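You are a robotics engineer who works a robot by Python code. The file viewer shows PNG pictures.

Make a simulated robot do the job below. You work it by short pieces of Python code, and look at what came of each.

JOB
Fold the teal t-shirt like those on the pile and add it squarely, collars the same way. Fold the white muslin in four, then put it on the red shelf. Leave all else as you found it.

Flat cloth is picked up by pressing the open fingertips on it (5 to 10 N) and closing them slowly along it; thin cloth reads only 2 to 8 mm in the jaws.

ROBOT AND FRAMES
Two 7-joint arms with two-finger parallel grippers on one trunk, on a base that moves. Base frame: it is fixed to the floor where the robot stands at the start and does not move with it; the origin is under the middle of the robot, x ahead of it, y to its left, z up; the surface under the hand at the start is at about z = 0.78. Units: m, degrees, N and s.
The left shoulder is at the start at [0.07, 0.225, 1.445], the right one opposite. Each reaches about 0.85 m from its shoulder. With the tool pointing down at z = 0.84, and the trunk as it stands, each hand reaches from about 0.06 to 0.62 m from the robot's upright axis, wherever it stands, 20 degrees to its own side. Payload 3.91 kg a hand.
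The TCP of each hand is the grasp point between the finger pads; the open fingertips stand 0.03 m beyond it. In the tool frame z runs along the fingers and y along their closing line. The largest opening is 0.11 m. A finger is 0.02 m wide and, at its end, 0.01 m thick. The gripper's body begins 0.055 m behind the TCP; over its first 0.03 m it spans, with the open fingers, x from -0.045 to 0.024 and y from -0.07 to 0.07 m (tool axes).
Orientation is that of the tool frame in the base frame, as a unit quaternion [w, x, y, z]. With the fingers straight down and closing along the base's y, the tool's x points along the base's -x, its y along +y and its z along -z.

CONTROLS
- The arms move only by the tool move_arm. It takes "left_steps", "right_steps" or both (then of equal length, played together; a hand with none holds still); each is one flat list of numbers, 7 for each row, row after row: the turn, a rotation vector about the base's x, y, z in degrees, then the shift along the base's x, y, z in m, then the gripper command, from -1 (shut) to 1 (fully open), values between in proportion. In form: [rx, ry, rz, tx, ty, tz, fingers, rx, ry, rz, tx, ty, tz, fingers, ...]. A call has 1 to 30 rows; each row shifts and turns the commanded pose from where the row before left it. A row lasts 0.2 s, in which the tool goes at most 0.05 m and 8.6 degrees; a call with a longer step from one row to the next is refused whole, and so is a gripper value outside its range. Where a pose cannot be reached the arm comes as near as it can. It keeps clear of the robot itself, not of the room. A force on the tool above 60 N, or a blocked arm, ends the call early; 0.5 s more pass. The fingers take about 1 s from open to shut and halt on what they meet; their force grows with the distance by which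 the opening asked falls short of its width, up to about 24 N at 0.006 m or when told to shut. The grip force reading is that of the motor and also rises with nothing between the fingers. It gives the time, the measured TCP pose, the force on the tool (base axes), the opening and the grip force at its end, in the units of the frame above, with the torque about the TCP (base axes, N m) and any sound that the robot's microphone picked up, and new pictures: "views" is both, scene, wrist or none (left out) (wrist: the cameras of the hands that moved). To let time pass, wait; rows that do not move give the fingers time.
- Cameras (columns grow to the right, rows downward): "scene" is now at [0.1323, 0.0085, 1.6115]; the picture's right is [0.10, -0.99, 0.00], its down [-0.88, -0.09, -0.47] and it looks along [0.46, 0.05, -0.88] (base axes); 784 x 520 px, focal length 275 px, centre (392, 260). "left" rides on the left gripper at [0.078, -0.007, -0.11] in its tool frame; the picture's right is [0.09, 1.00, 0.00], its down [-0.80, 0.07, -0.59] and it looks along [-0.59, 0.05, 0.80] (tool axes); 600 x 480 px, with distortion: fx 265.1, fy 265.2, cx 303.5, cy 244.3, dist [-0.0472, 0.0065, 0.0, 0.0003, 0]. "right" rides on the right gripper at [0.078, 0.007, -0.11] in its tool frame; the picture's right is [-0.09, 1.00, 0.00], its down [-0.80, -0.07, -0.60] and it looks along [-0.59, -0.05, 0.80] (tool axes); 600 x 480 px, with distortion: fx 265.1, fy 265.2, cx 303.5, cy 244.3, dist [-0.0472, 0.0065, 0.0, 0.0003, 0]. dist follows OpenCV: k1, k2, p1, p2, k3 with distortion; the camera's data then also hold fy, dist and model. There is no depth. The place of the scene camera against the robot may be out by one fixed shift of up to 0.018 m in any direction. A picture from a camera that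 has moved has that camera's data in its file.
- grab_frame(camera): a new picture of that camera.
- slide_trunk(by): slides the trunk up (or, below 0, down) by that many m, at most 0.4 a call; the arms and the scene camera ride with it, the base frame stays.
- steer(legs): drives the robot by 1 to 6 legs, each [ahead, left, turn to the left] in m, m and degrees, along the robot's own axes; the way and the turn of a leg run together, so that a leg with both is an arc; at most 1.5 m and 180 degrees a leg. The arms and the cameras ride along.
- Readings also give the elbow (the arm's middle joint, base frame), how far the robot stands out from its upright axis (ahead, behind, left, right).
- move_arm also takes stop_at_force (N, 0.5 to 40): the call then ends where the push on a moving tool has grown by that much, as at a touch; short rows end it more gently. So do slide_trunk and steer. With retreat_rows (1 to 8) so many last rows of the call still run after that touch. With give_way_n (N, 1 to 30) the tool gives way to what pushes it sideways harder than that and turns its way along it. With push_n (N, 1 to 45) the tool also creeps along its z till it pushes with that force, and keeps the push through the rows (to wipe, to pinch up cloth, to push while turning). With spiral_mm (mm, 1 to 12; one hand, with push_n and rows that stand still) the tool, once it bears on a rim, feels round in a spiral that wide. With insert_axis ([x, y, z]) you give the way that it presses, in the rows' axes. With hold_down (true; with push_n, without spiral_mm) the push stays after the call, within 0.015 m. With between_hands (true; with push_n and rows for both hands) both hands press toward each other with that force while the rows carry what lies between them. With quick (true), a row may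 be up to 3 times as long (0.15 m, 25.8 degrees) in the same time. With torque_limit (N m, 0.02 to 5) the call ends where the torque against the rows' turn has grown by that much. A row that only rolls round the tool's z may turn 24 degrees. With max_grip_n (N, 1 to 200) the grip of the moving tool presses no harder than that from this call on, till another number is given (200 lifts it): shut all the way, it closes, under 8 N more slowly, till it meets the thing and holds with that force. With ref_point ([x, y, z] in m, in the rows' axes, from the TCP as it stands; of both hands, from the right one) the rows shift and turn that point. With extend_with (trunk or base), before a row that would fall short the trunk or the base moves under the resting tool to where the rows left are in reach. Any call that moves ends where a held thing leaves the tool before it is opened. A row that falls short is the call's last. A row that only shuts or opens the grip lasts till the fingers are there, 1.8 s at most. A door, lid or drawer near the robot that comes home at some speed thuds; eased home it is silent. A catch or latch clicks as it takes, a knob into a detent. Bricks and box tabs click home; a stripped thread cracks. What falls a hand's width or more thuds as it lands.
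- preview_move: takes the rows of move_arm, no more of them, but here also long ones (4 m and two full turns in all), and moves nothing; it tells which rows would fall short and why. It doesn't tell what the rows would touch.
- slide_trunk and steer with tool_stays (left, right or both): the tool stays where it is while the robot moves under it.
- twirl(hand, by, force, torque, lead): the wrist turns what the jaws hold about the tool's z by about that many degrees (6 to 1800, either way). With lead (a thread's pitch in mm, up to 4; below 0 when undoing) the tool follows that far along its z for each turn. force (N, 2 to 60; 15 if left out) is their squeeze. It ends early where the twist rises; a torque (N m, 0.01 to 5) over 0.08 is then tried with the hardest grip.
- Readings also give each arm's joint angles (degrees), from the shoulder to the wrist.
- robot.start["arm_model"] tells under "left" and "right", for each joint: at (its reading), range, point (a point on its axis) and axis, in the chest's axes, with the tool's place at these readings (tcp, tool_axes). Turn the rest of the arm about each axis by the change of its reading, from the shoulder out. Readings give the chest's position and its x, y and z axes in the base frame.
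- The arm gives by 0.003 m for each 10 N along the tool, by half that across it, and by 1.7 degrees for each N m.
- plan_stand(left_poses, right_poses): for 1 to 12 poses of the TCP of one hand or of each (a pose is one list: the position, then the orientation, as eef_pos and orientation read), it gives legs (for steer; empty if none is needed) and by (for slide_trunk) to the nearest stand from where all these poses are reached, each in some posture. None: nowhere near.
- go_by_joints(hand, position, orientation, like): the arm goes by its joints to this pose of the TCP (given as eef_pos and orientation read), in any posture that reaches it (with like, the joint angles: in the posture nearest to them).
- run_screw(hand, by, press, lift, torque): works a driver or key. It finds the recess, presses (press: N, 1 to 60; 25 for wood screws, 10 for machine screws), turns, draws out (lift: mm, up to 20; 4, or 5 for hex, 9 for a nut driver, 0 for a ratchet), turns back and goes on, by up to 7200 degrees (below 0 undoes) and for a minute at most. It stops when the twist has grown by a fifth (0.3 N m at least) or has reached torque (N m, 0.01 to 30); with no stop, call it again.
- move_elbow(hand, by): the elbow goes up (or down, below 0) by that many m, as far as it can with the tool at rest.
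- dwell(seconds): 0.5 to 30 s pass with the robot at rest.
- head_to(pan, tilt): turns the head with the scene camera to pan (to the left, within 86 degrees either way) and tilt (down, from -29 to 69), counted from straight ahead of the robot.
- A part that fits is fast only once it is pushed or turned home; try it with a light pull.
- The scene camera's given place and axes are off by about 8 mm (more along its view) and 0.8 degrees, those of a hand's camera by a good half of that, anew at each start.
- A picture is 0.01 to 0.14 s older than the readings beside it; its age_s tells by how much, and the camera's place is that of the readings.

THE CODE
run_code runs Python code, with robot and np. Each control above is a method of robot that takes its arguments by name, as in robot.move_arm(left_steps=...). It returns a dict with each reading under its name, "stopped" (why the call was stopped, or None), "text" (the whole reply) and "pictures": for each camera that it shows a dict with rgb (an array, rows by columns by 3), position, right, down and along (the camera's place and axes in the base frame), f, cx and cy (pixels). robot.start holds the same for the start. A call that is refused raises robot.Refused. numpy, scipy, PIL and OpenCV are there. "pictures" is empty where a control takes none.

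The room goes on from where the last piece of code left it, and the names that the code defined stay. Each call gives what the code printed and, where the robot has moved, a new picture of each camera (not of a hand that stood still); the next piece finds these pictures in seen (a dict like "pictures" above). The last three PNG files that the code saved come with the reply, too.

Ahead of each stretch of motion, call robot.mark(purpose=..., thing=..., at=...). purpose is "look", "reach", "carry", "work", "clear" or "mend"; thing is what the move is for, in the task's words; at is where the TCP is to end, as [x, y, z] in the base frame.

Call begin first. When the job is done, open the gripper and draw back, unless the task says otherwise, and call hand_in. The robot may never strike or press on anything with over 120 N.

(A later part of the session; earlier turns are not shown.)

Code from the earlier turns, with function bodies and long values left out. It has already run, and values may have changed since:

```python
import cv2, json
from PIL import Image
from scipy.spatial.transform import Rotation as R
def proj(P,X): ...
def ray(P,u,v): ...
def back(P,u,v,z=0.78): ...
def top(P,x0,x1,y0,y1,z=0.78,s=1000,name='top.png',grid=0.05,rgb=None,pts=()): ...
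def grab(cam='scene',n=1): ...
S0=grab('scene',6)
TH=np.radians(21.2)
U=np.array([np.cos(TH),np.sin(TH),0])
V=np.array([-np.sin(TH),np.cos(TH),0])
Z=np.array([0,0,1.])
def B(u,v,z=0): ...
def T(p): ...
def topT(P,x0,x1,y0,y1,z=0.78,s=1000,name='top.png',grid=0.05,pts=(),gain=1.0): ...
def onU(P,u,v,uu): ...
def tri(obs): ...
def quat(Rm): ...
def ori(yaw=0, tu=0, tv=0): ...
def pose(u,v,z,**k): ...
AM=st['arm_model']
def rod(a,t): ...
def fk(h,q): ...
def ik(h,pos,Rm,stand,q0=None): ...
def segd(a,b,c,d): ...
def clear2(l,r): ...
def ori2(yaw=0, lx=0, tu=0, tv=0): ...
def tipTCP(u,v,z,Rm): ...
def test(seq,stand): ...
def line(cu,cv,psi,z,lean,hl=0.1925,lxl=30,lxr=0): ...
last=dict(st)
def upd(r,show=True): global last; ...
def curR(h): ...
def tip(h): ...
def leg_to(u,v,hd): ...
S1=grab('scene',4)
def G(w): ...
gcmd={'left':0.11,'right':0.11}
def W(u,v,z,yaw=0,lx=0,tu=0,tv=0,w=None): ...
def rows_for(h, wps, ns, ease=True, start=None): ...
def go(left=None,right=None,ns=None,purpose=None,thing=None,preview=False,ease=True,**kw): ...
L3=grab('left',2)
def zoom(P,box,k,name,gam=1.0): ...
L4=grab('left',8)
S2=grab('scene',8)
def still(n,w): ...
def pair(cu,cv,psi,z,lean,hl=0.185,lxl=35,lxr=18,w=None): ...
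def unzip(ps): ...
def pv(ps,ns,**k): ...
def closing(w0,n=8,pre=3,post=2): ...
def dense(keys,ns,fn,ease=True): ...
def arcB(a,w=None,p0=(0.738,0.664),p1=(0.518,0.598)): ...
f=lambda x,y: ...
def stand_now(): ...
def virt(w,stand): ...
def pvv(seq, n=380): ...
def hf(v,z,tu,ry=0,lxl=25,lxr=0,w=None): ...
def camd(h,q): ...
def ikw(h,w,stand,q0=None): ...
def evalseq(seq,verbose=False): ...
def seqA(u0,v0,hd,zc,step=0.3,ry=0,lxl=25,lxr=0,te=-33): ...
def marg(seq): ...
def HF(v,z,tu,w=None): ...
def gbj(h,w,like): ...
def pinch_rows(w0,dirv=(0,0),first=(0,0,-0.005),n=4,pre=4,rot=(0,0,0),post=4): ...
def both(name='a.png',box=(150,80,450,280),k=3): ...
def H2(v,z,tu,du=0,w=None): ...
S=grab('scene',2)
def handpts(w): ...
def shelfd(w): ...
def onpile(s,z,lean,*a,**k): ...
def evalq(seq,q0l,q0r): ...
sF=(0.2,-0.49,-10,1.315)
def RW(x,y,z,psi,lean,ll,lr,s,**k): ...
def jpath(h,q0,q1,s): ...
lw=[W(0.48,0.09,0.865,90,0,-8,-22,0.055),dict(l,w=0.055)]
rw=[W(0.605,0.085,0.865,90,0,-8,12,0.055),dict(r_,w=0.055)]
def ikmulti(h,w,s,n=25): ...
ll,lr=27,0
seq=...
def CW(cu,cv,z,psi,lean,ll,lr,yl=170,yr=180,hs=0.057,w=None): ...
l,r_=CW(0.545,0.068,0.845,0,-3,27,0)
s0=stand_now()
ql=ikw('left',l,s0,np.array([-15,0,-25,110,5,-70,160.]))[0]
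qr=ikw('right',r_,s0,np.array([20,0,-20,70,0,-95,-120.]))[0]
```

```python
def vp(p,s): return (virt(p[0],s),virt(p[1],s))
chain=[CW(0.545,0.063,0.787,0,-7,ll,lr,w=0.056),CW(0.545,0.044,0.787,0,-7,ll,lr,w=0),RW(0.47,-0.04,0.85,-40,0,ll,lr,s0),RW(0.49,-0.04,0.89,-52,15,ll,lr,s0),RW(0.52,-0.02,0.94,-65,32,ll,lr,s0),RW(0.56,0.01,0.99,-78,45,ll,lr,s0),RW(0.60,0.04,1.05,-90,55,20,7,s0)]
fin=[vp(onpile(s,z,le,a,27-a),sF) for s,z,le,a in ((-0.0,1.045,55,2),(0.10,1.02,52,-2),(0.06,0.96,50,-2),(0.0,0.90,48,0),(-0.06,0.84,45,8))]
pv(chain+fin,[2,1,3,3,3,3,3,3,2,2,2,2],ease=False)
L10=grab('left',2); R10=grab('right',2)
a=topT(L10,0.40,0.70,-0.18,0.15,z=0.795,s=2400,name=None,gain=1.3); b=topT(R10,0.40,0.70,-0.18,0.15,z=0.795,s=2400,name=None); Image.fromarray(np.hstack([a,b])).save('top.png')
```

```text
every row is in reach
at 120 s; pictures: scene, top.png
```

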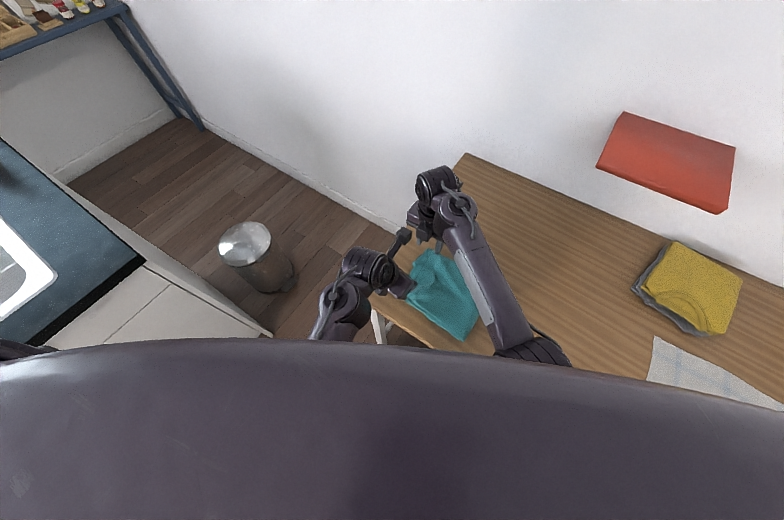

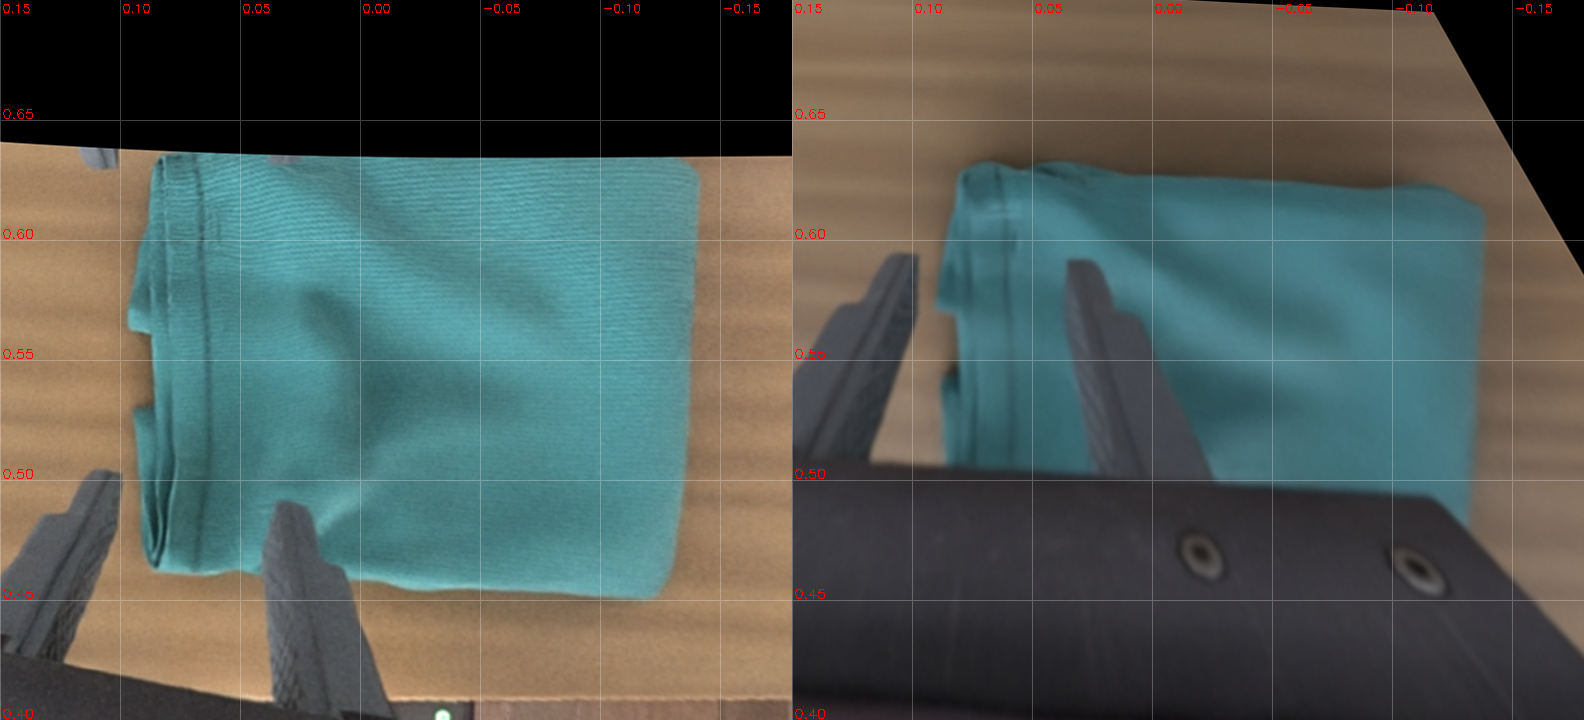

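```python
def PW(v,z,tilt,w=None):
    l,r_=CW(0.548,v,z,0,tilt,27,0,hs=0.055,w=w); l['p']=l['p']+[0,0.002,0.005]; return l,r_
ps=[PW(0.062,0.825,-5,0.054),PW(0.060,0.797,-6,0.054)]
if pv(ps+[PW(0.06,0.785,-6),PW(0.041,0.785,-11)]+chain[2:4],[3,4,2,4,3,3]):
    go(*unzip(ps),[3,4],'reach','teal t-shirt')
    rows=[0,0,0,0,0,-0.006,G(0.054)]+still(5,0.054)
    r=upd(robot.move_arm(left_steps=rows,right_steps=rows,push_n=8,insert_axis=[0,0,-1])); both()
```

```text
left hand would fall short: row 12 (row 12: the arm would meet the robot's body; short by 0.005 m and 1.0 degrees; the last pose is in reach with the trunk moved by -0.1 m; with extend_with the robot looks for a place from which the rows are in reach)
at 120 s; pictures: scene
```

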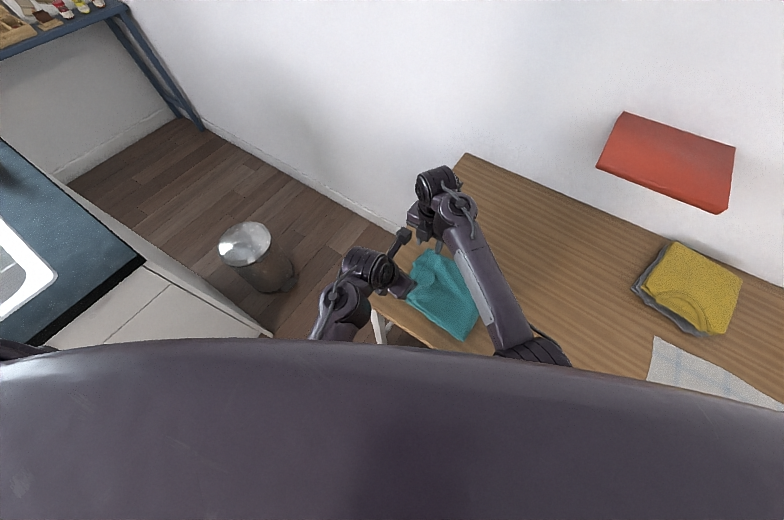

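```python
for hs,tl,LL in ((0.058,-11,27),(0.058,-10,30),(0.055,-8,27),(0.058,-8,30)):
    def PW(v,z,tilt,w=None):
        l,r_=CW(0.548,v,z,0,tilt,LL,0,hs=hs,w=w); l['p']=l['p']+[0,0.002,0.005]; return l,r_
    ps=[PW(0.062,0.825,-5,0.054),PW(0.060,0.797,-6,0.054)]
    print(hs,tl,LL); pv(ps+[PW(0.06,0.785,-6),PW(0.041,0.785,tl)]+chain[2:4],[3,4,2,4,3,3])
```

```text
0.058 -11 27
left hand would fall short: row 12 (row 12: the arm would meet the robot's body; short by 0.004 m and 1.0 degrees; the last pose is in reach with the trunk moved by -0.1 m; with extend_with the robot looks for a place from which the rows are in reach)
0.058 -10 30
every row is in reach
0.055 -8 27
every row is in reach
0.058 -8 30
every row is in reach
at 120 s; pictures: scene
```

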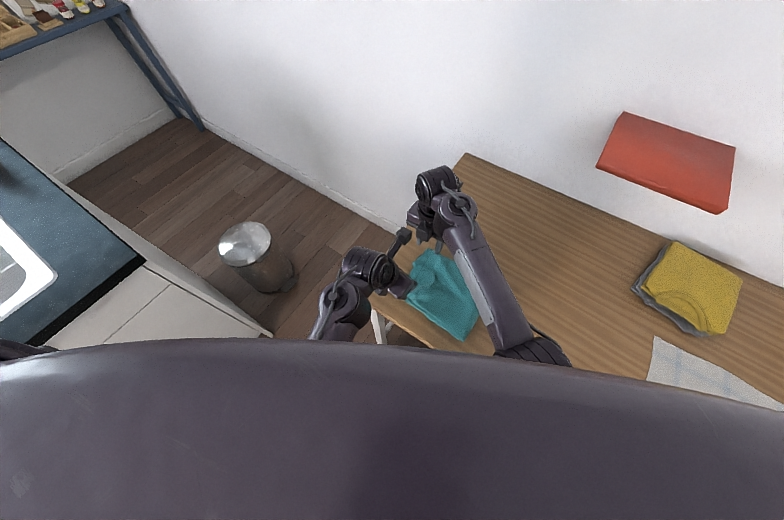

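```python
hs,LL=0.056,27
ps=[PW(0.062,0.825,-5,0.054),PW(0.060,0.799,-6,0.054)]
go(*unzip(ps),[3,4],'reach','teal t-shirt')
rows=[0,0,0,0,0,-0.006,G(0.054)]+still(5,0.054)
r=upd(robot.move_arm(left_steps=rows,right_steps=rows,push_n=8,insert_axis=[0,0,-1])); both()
```

```text
left rows 7 max step 0.008 m 0.8 deg
right rows 7 max step 0.008 m 0.8 deg
t 121.8 stopped None
left tip(T) [0.492  0.0622 0.8037] F [1.8, 2.2, 2.8] w 0.054 ff 0.0 q [-19.3, -8.0, -13.9, 104.4, -15.0, -64.0, 166.3]
right tip(T) [0.6043 0.0604 0.799 ] F [0.1, -0.4, -0.6] w 0.0537 ff 0.0 q [20.2, -5.7, -25.0, 68.7, -4.8, -94.0, -121.4]
stand [ 0.136 -0.138] 28.2 chest z 1.3162
t 123.3 stopped None
left tip(T) [0.4916 0.062  0.7931] F [1.1, 2.2, 1.9] w 0.054 ff 0.1 q [-18.9, -7.9, -13.6, 102.4, -14.7, -62.3, 165.7]
right tip(T) [0.6043 0.0601 0.7856] F [1.3, -1.3, 8.8] w 0.0537 ff 0.3 q [20.8, -5.8, -25.3, 65.7, -5.0, -91.6, -121.0]
stand [ 0.136 -0.138] 28.2 chest z 1.3163
at 123 s; pictures: scene, right, left, a.png
```

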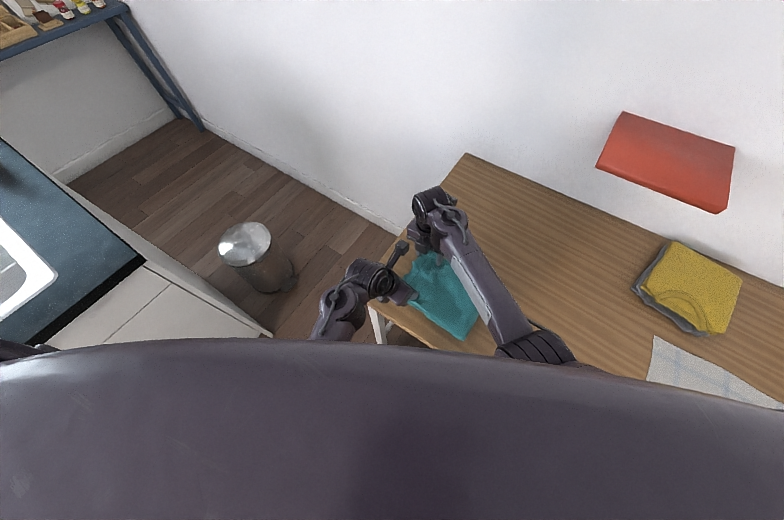

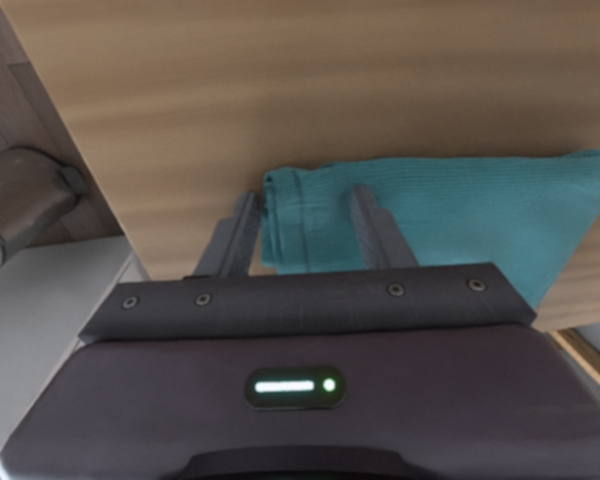

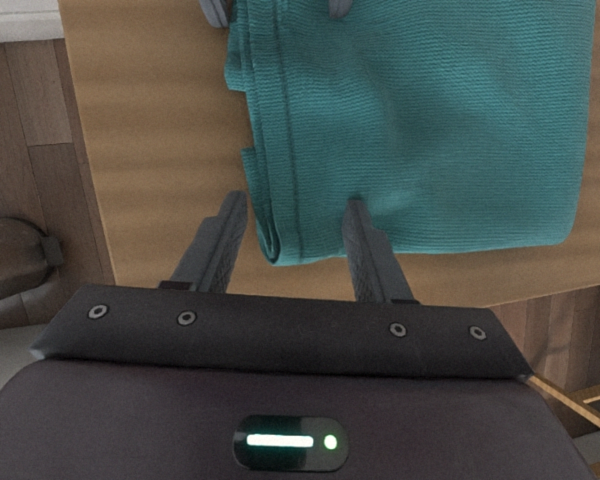

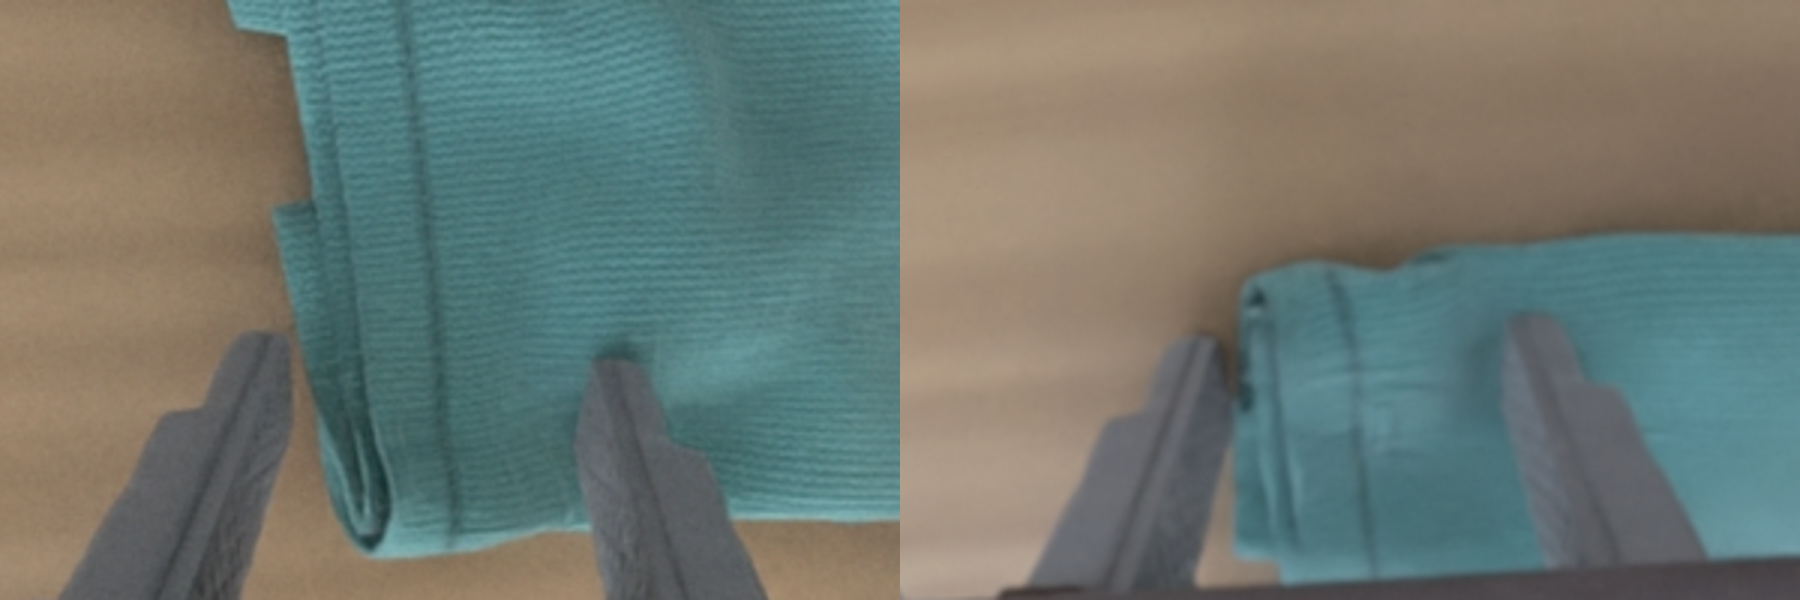

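```python
def rowsC(dz):
    rows=[0,0,0,0,0,dz,G(0.054)]+still(4,0.054)
    ws=np.linspace(0.054,0.021,7)
    for a,b in zip(ws[:-1],ws[1:]): rows+=[*(U*-0.33),*B(0,-(a-b)/2+0.00017,0),G(b)]
    rows+=[0,0,0,*B(0,-0.003,0),-1]+still(5,0)
    return [float(x) for x in rows]
robot.mark(purpose='work',thing='teal t-shirt',at=[float(x) for x in B(0.604,0.044,0.815)])
r=upd(robot.move_arm(left_steps=rowsC(-0.003),right_steps=rowsC(0),push_n=8,insert_axis=[0,0,-1],max_grip_n=24)); gcmd.update(left=0,right=0); both()
```

```text
t 127.0 stopped None
left tip(T) [0.4924 0.0447 0.7914] F [0.9, 5.2, 7.9] w 0.0085 ff 13.3 q [-19.9, -9.4, -14.3, 101.8, -14.1, -61.3, 165.5]
right tip(T) [0.604  0.0429 0.7864] F [-0.3, 2.5, 8.8] w 0.008 ff 19.1 q [19.4, -4.3, -25.1, 68.3, -5.8, -93.6, -121.1]
stand [ 0.136 -0.138] 28.2 chest z 1.3163
at 127 s; pictures: scene, right, left, a.png
```

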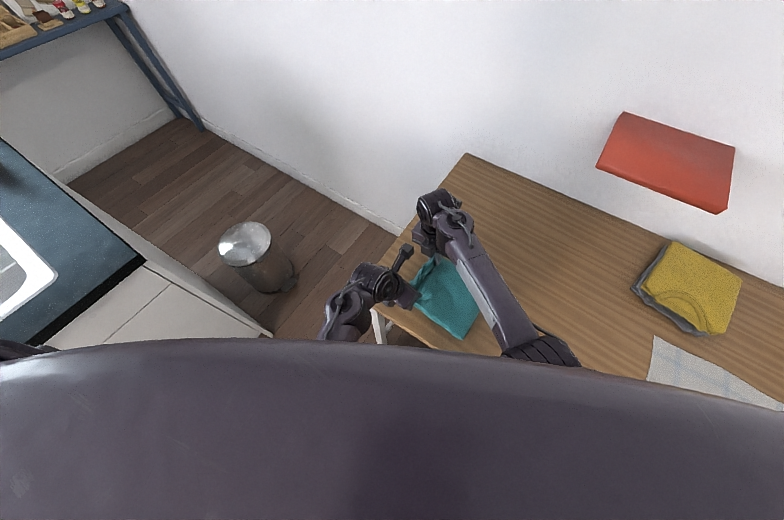

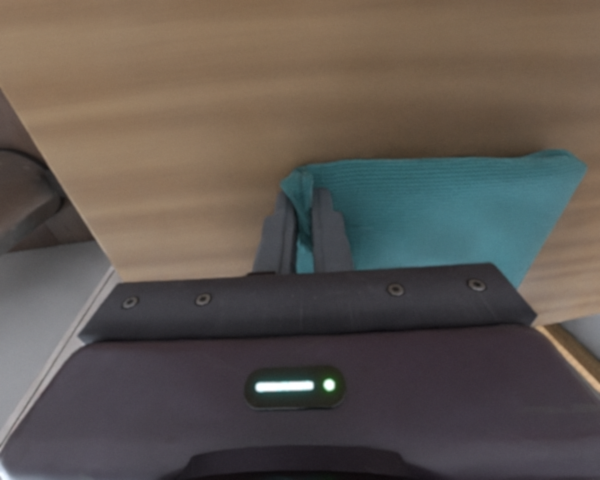

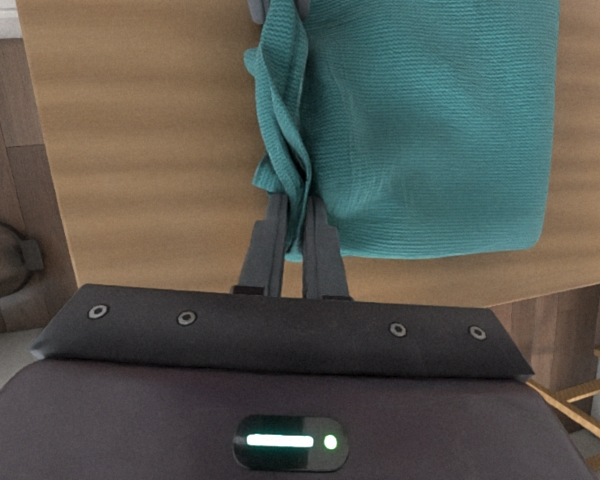

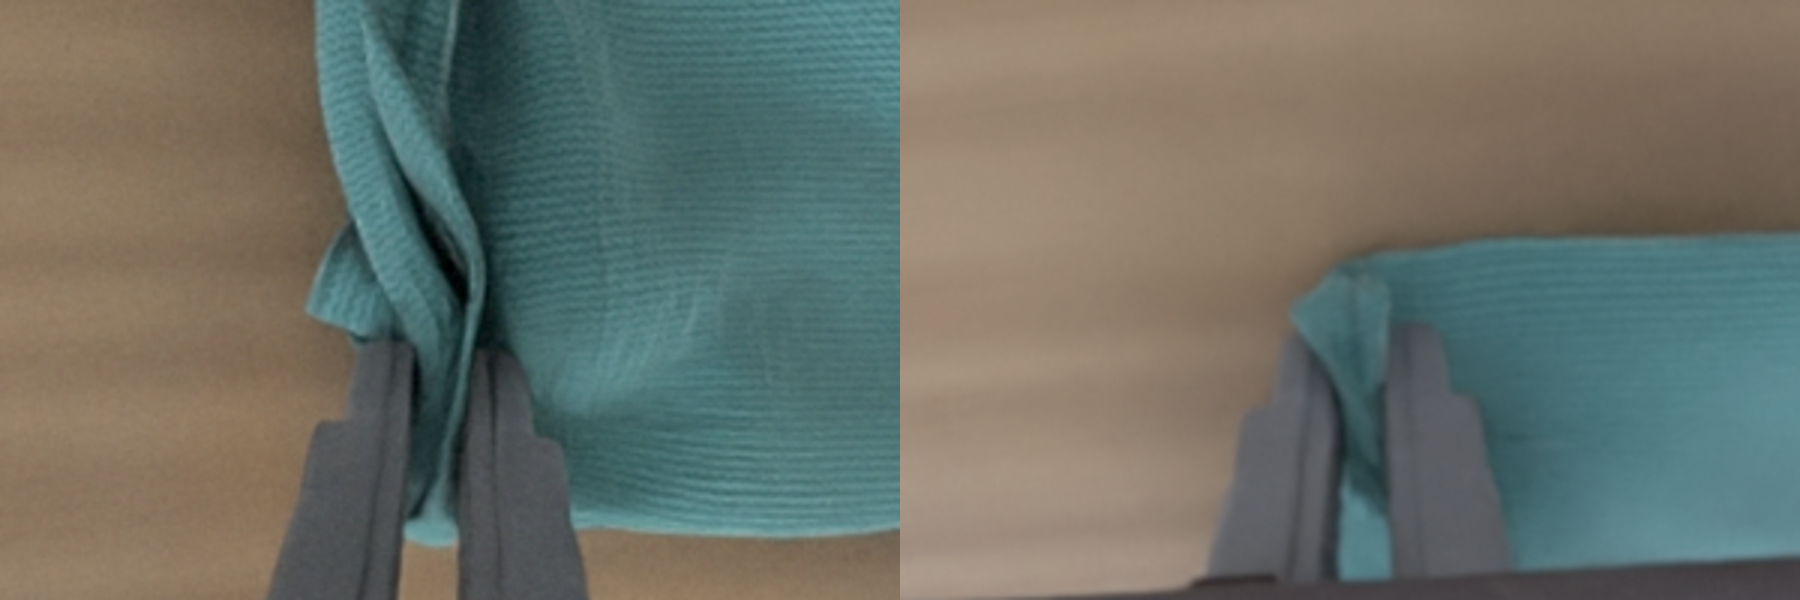

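```python
def CC(*a,**k):
    l,r_=CW(*a,hs=0.056,**k); l['p']=l['p']+[0,0,0.004]; return l,r_
def RC(x,y,z,psi,lean,ll,lr,s,**k):
    c=np.array([s[0],s[1],0])+rod(Z,np.radians(s[2]))@np.array([x,y,0]); return CC(c[0],c[1],z,psi+s[2],lean,ll,lr,**k)
ps=[CC(0.55,0.034,0.82,-2,-5,27,0),CC(0.558,0.018,0.858,-8,2,27,0)]
rest=[RC(0.49,-0.04,0.90,-52,17,27,0,s0),RC(0.52,-0.02,0.945,-65,32,27,0,s0),RC(0.56,0.01,0.995,-78,45,27,0,s0),RC(0.60,0.04,1.05,-90,55,20,7,s0)]
if pv(ps+rest,[3,3,5,5,5,5]):
    go(*unzip(ps),[4,4],'carry','teal t-shirt'); both(box=(100,0,600,300),k=2)
    zoom(grab('scene',2),(350,180,520,350),6,'b.png',0.8)
```

```text
every row is in reach
left rows 8 max step 0.012 m 2.8 deg
right rows 8 max step 0.014 m 2.8 deg
t 129.2 stopped None
left tip(T) [0.5013 0.0239 0.8583] F [1.4, 2.2, -1.5] w 0.0073 ff 10.7 q [-14.4, -1.1, -33.5, 110.8, 11.9, -73.1, 151.4]
right tip(T) [0.614  0.0074 0.8543] F [-0.1, 0.6, 0.6] w 0.0075 ff 17.2 q [9.3, -4.6, -13.1, 91.1, -6.2, -99.9, -123.9]
stand [ 0.136 -0.138] 28.2 chest z 1.3159
at 129 s; pictures: scene, right, left, a.png, b.png
```

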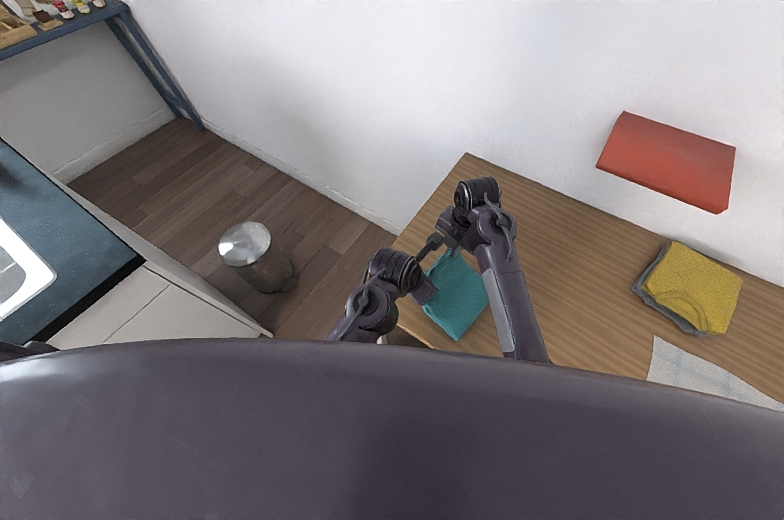

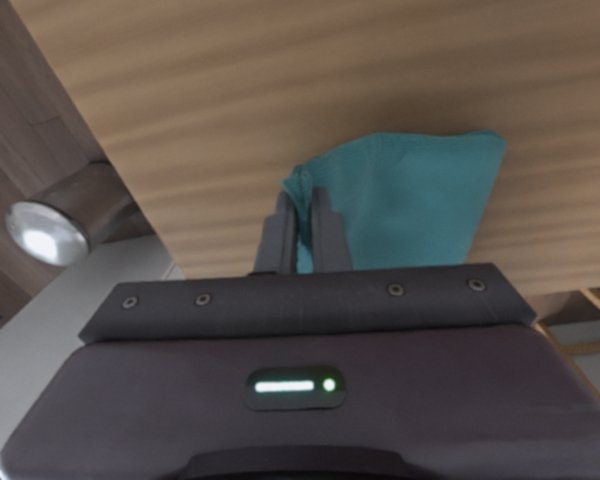

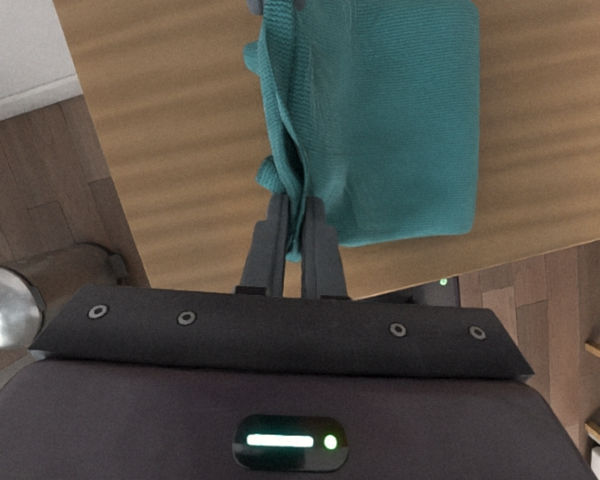

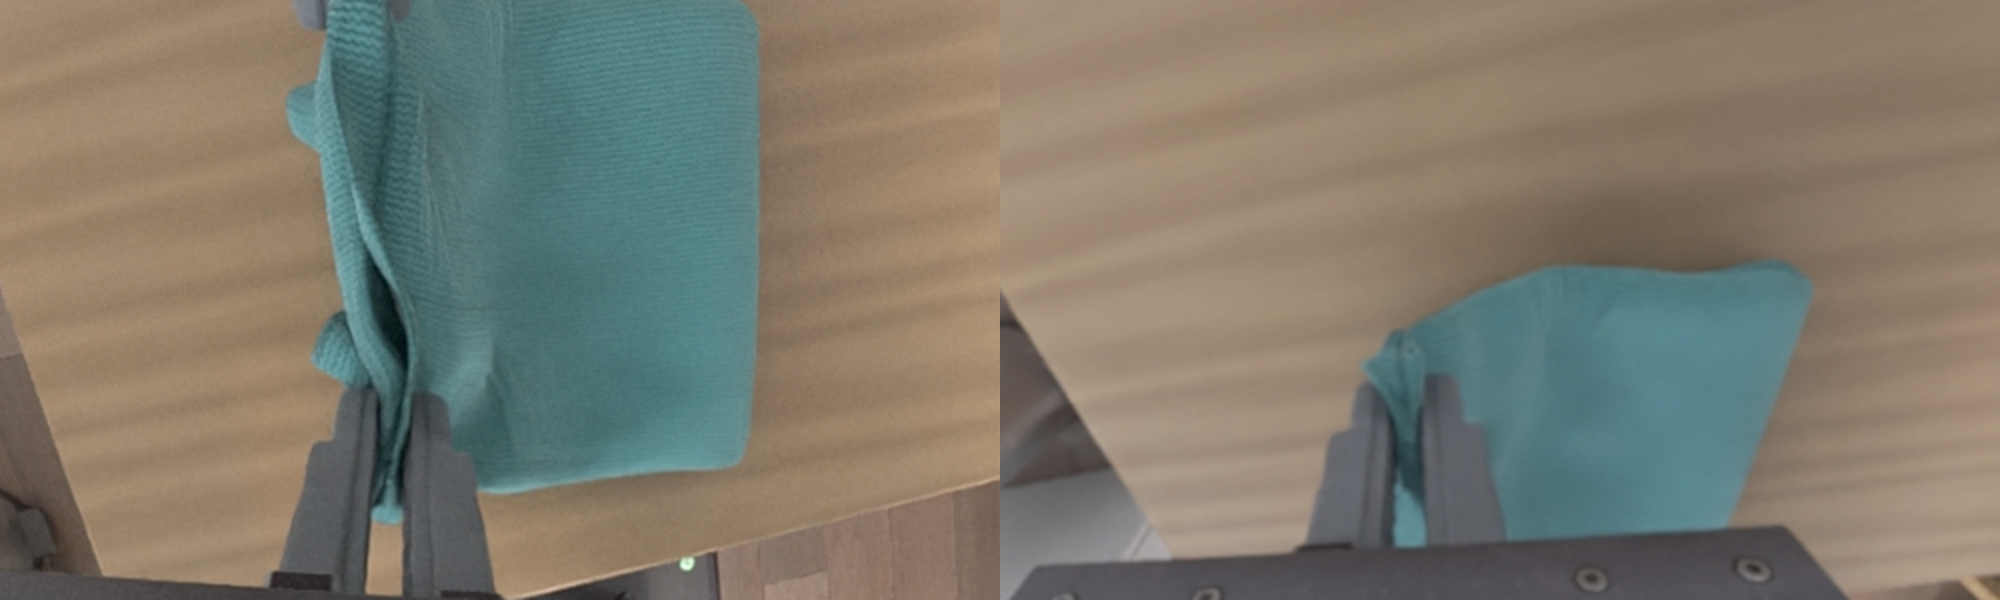

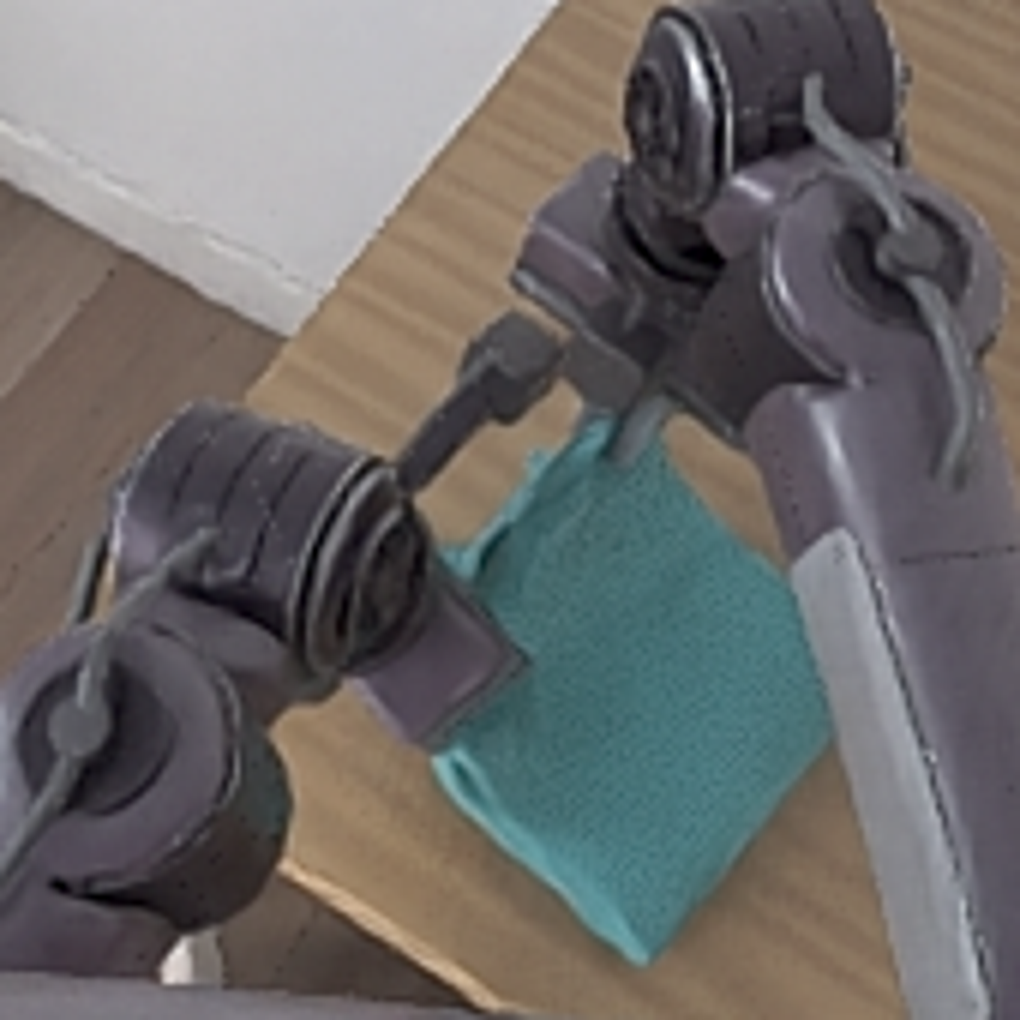

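```python
keys=[(0.4473,-0.062,0.856,-36.2,2,27,0),(0.485,-0.05,0.905,-52,17,27,0),(0.52,-0.025,0.95,-65,32,27,0),(0.56,0.01,0.997,-78,45,27,0),(0.59,0.04,1.05,-90,55,20,7)]
c=(tip('left')+tip('right'))/2; cr=rod(Z,-np.radians(s0[2]))@(c-[s0[0],s0[1],0]); print(cr); keys[0]=(cr[0],cr[1],0.855,-36.2,2,27,0)
ps=dense(keys,[6,6,6,7],lambda *k:RC(*k,s0))
if pv(ps,[1]*len(ps),ease=False):
    go(*unzip(ps),[1]*len(ps),'carry','teal t-shirt',ease=False)
    zoom(grab('scene',2),(280,100,520,300),5,'b.png',0.8)
```

```text
[ 0.44429391 -0.06388294  0.8562877 ]
right hand would fall short: row 9, 10, 11, 12, 13, 14, 15, 16, 23 (row 9: the arm would meet the robot's body; short by 0.009 m and 4.0 degrees; another posture of the arm reaches the last pose; with extend_with the robot looks for a place from which the rows are in reach)
at 129 s; pictures: scene
```

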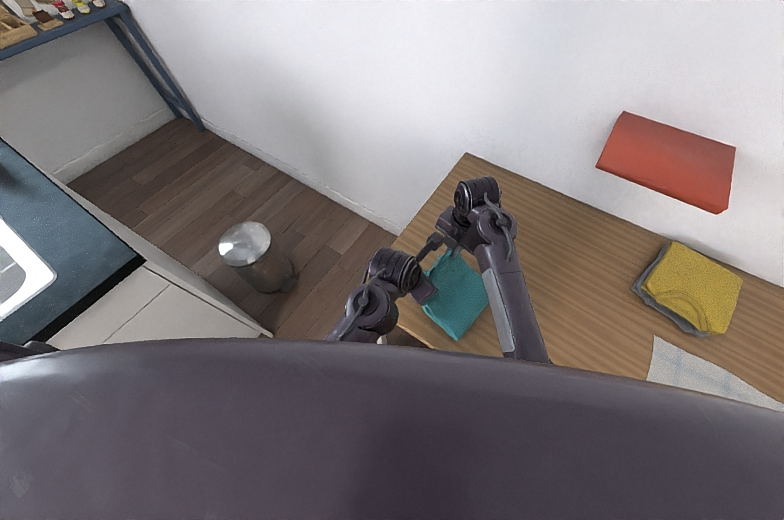

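```python
def pvq(ps,ns,**k):
    l,r_=unzip(ps); a={}
    for h,w in (('left',l),('right',r_)): a[h+'_steps']=[float(x) for x in rows_for(h,w,ns,**k)[0].ravel()]
    return robot.preview_move(**a)['text']
k0=keys[0]; cands=[
[k0,(0.49,-0.04,0.90,-52,17,27,0),(0.52,-0.02,0.945,-65,32,27,0),(0.56,0.01,0.995,-78,45,27,0),(0.59,0.04,1.05,-90,55,20,7)],
[k0,(0.49,-0.04,0.905,-56,12,29,-2),(0.53,-0.01,0.95,-72,28,30,-3),(0.565,0.02,0.995,-84,44,27,0),(0.59,0.04,1.05,-90,55,22,5)],
[k0,(0.49,-0.03,0.905,-55,15,31,-4),(0.53,0.0,0.95,-70,30,32,-5),(0.565,0.02,0.995,-82,44,27,0),(0.59,0.04,1.05,-90,55,22,5)]]
good=None
for ks in cands:
    ps=dense(ks,[6,6,6,7],lambda *k:RC(*k,s0)); t=pvq(ps,[1]*len(ps),ease=False); print(t[:200])
    if 'every row' in t: good=ps
if good:
    go(*unzip(good),[1]*len(good),'carry','teal t-shirt',ease=False)
    zoom(grab('scene',2),(280,100,520,300),5,'b.png',0.8)
```

```text
right hand would fall short: row 7, 8, 9, 10, 11 (row 7: the arm would meet the robot's body; short by 0.009 m and 4.0 degrees; another posture of the arm reaches the last pose; with extend_with the r
left hand would fall short: row 7 (row 7: the arm would meet the robot's body; short by 0.006 m and 2.0 degrees; another posture of the arm reaches the last pose; with extend_with the robot looks for 
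every row is in reach
left rows 25 max step 0.016 m 4.4 deg
right rows 25 max step 0.011 m 4.4 deg
t 135.2 stopped None
left tip(T) [0.6114 0.2264 1.0548] F [3.1, 1.7, 0.2] w 0.0067 ff 9.7 q [10.0, -0.4, 2.5, 113.1, -56.1, -61.8, 130.0]
right tip(T) [0.6626 0.1275 1.0496] F [-0.1, 1.1, -1.5] w 0.0067 ff 15.6 q [25.4, 16.1, -54.3, 109.1, 40.2, -70.7, -75.2]
stand [ 0.136 -0.138] 28.2 chest z 1.3163
at 135 s; pictures: scene, right, left, b.png
```

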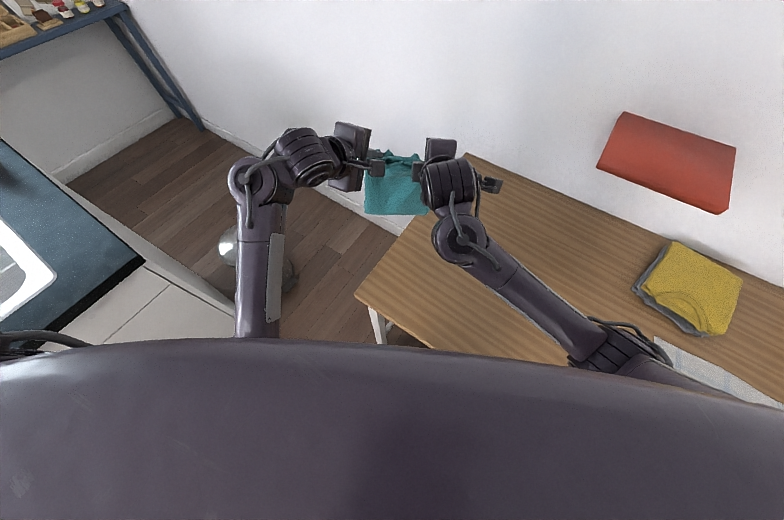

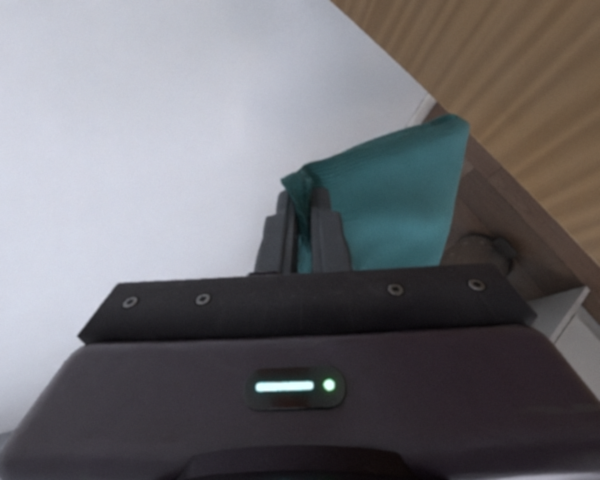

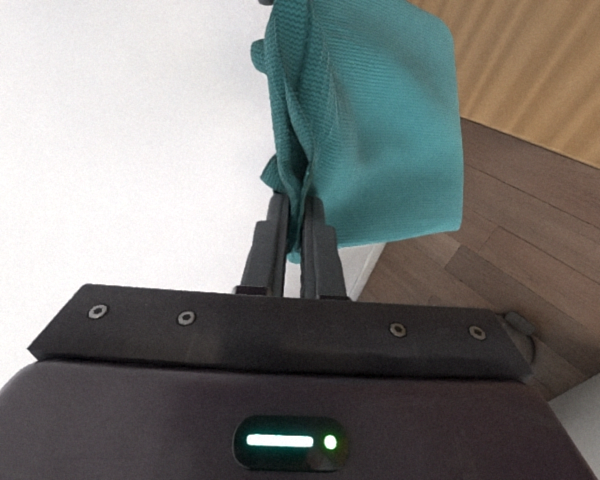

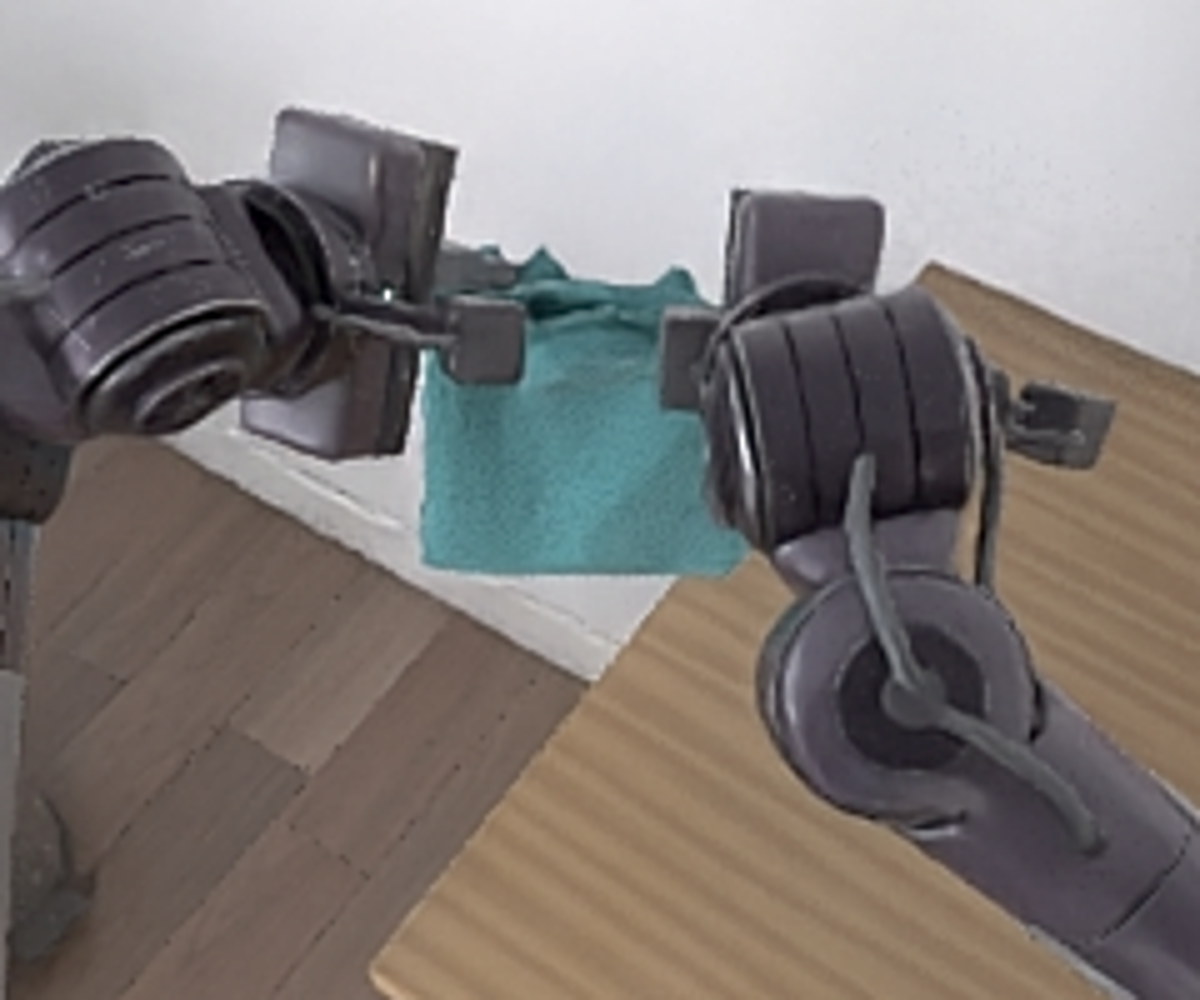

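```python
robot.mark(purpose='carry',thing='teal t-shirt',at=[float(x) for x in B(0.85,-0.6,0.86)])
r=upd(robot.steer(legs=[leg_to(0.185,-0.485,-10)]))
S3=grab('scene',4); L11=grab('left',2); R11=grab('right',2)
zoom(S3,(280,60,520,260),5,'b.png',0.8)
```

```text
t 138.3 stopped None
left tip(T) [ 0.7828 -0.4901  1.0544] F [2.3, 0.3, 0.9] w 0.0067 ff 9.5 q [10.2, -0.6, 2.8, 112.9, -57.1, -61.8, 130.1]
right tip(T) [ 0.763  -0.5997  1.0497] F [0.4, 0.5, -2.1] w 0.0065 ff 15.8 q [25.2, 16.2, -54.2, 109.2, 40.1, -70.2, -75.1]
stand [ 0.186 -0.482] -9.9 chest z 1.3163
at 138 s; pictures: scene, right, left, b.png
```

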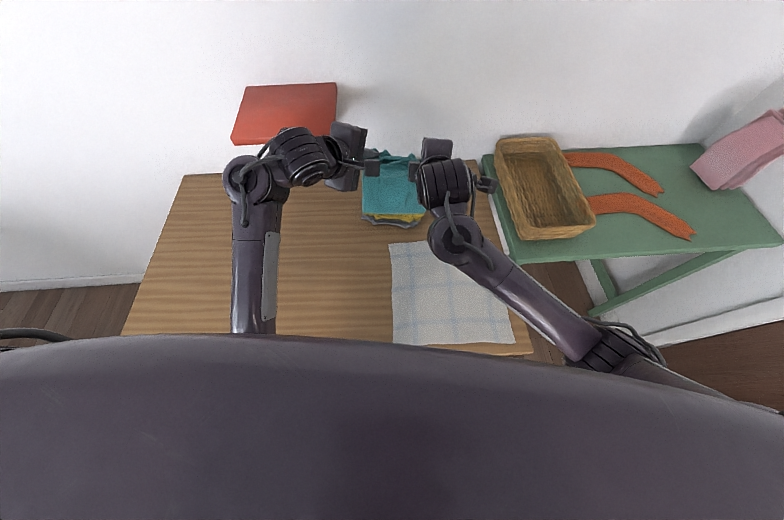

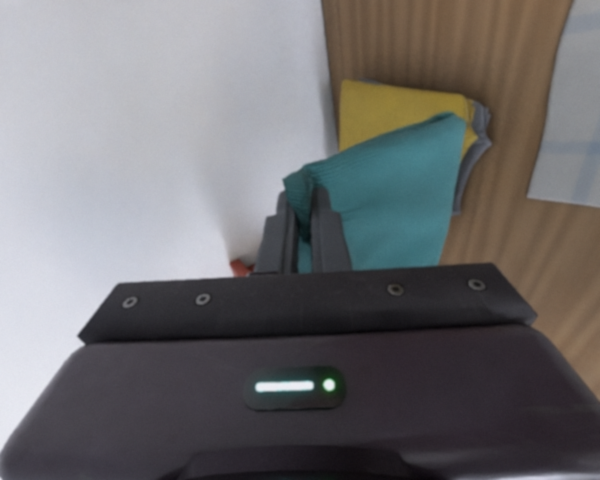

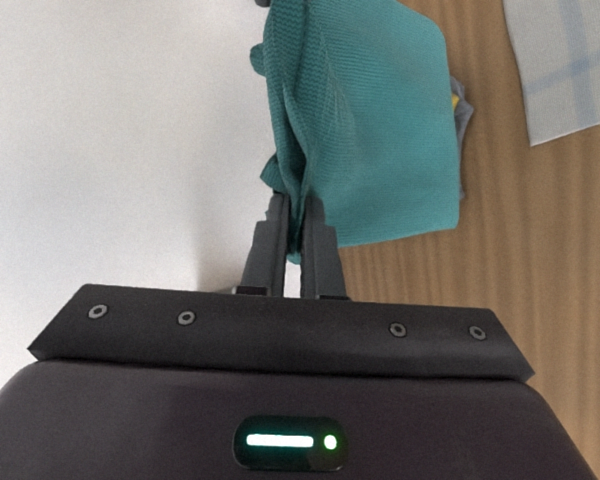

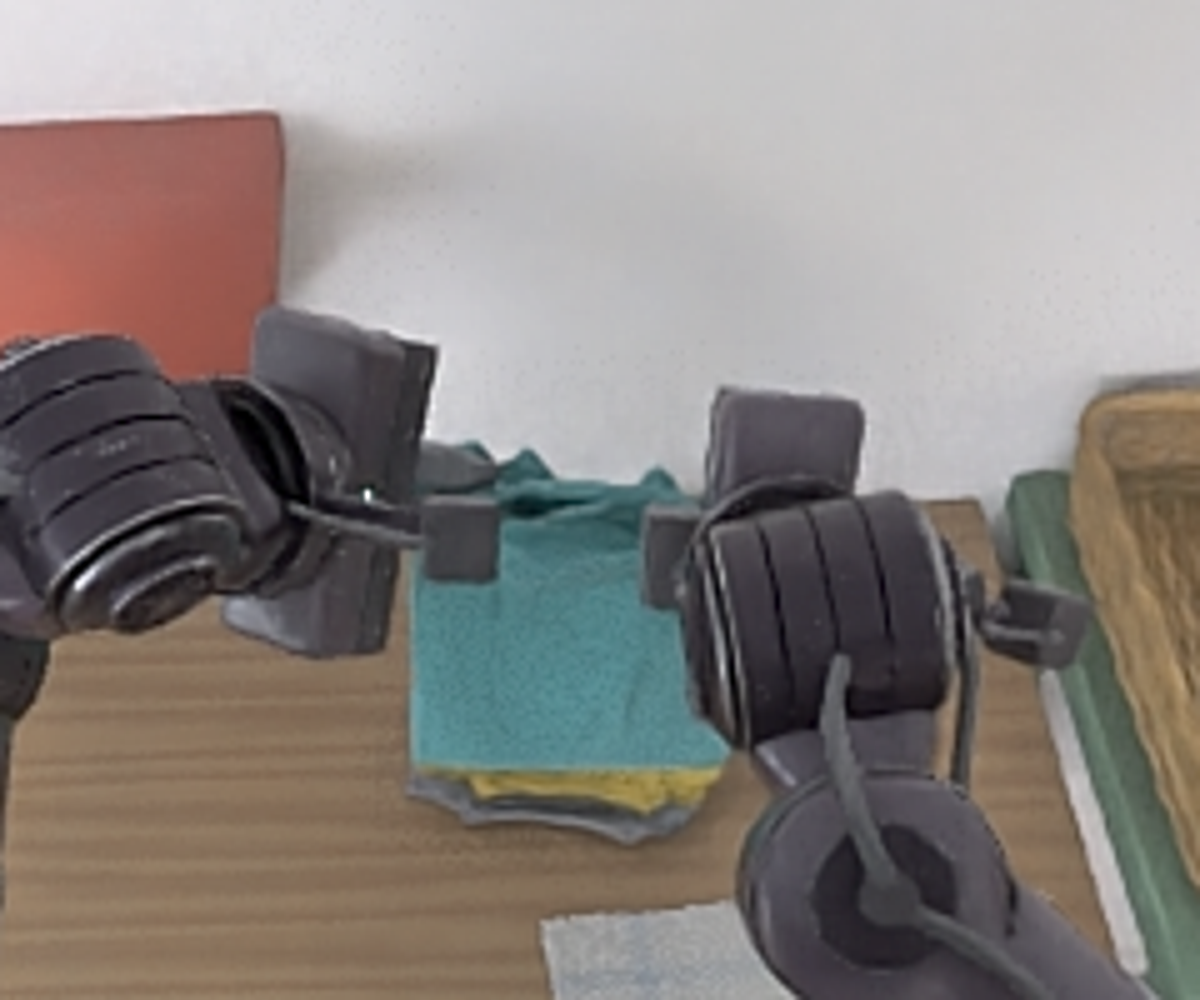

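```python
def crop(P,c,r=40,k=6,g=0.75):
    c=np.round(c).astype(int); a=np.pad((255*(P['rgb']/255.)**g).astype(np.uint8),((r,r),(r,r),(0,0)))
    c=np.clip(c,0,[P['rgb'].shape[1]-1,P['rgb'].shape[0]-1]); o=cv2.resize(a[c[1]:c[1]+2*r,c[0]:c[0]+2*r],None,fx=k,fy=k,interpolation=cv2.INTER_CUBIC); return o
def overlay(P,pts,c,r,k):
    o=crop(P,c,r,k); c=np.round(c)
    for p in pts:
        q=(proj(P,B(*p))-c+r+0.5)*k; cv2.circle(o,(int(q[0]),int(q[1])),3,(255,0,0),-1)
    return o
zoom(R11,(320,50,520,230),6,'a.png',0.75)
print('far-left yellow',T(tri([(L3,118,163),(L4,91,251)])).round(3),T(tri([(S0,438,141.5),(S2,466.5,155.5),(S,674,241)])).round(3))
print('far-right yellow',T(tri([(S0,478,139),(S2,520,161),(S,742,279)])).round(3),T(tri([(S0,478,139),(S2,520,161),(S,742,279),(R11,343,81)])).round(3))
print('shelf back right',T(tri([(S0,421,78),(S1,445,121),(S3,335.5,82.5),(S,735,148)])).round(3))
print('packet corners',T(tri([(S3,363,213),(L11,457,229)])).round(3),T(tri([(S3,425.5,211),(R11,467,121),(L11,440,25)])).round(3))
a=topT(S,0.74,1.1,-0.70,-0.40,z=0.815,s=2500,name=None); b=topT(S2,0.74,1.1,-0.70,-0.40,z=0.815,s=2500,name=None); Image.fromarray(np.hstack([a,b])).save('b.png')
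topT(R11,0.74,1.1,-0.70,-0.40,z=0.815,s=2500,name='c.png');
```

```text
far-left yellow [ 1.007 -0.484  0.817] [ 0.991 -0.474  0.852]
far-right yellow [ 0.972 -0.64   0.846] [ 0.982 -0.649  0.833]
shelf back right [ 1.06  -0.401  1.071]
packet corners [ 0.758 -0.45   0.915] [ 0.751 -0.615  0.908]
at 138 s; pictures: a.png, b.png, c.png
```

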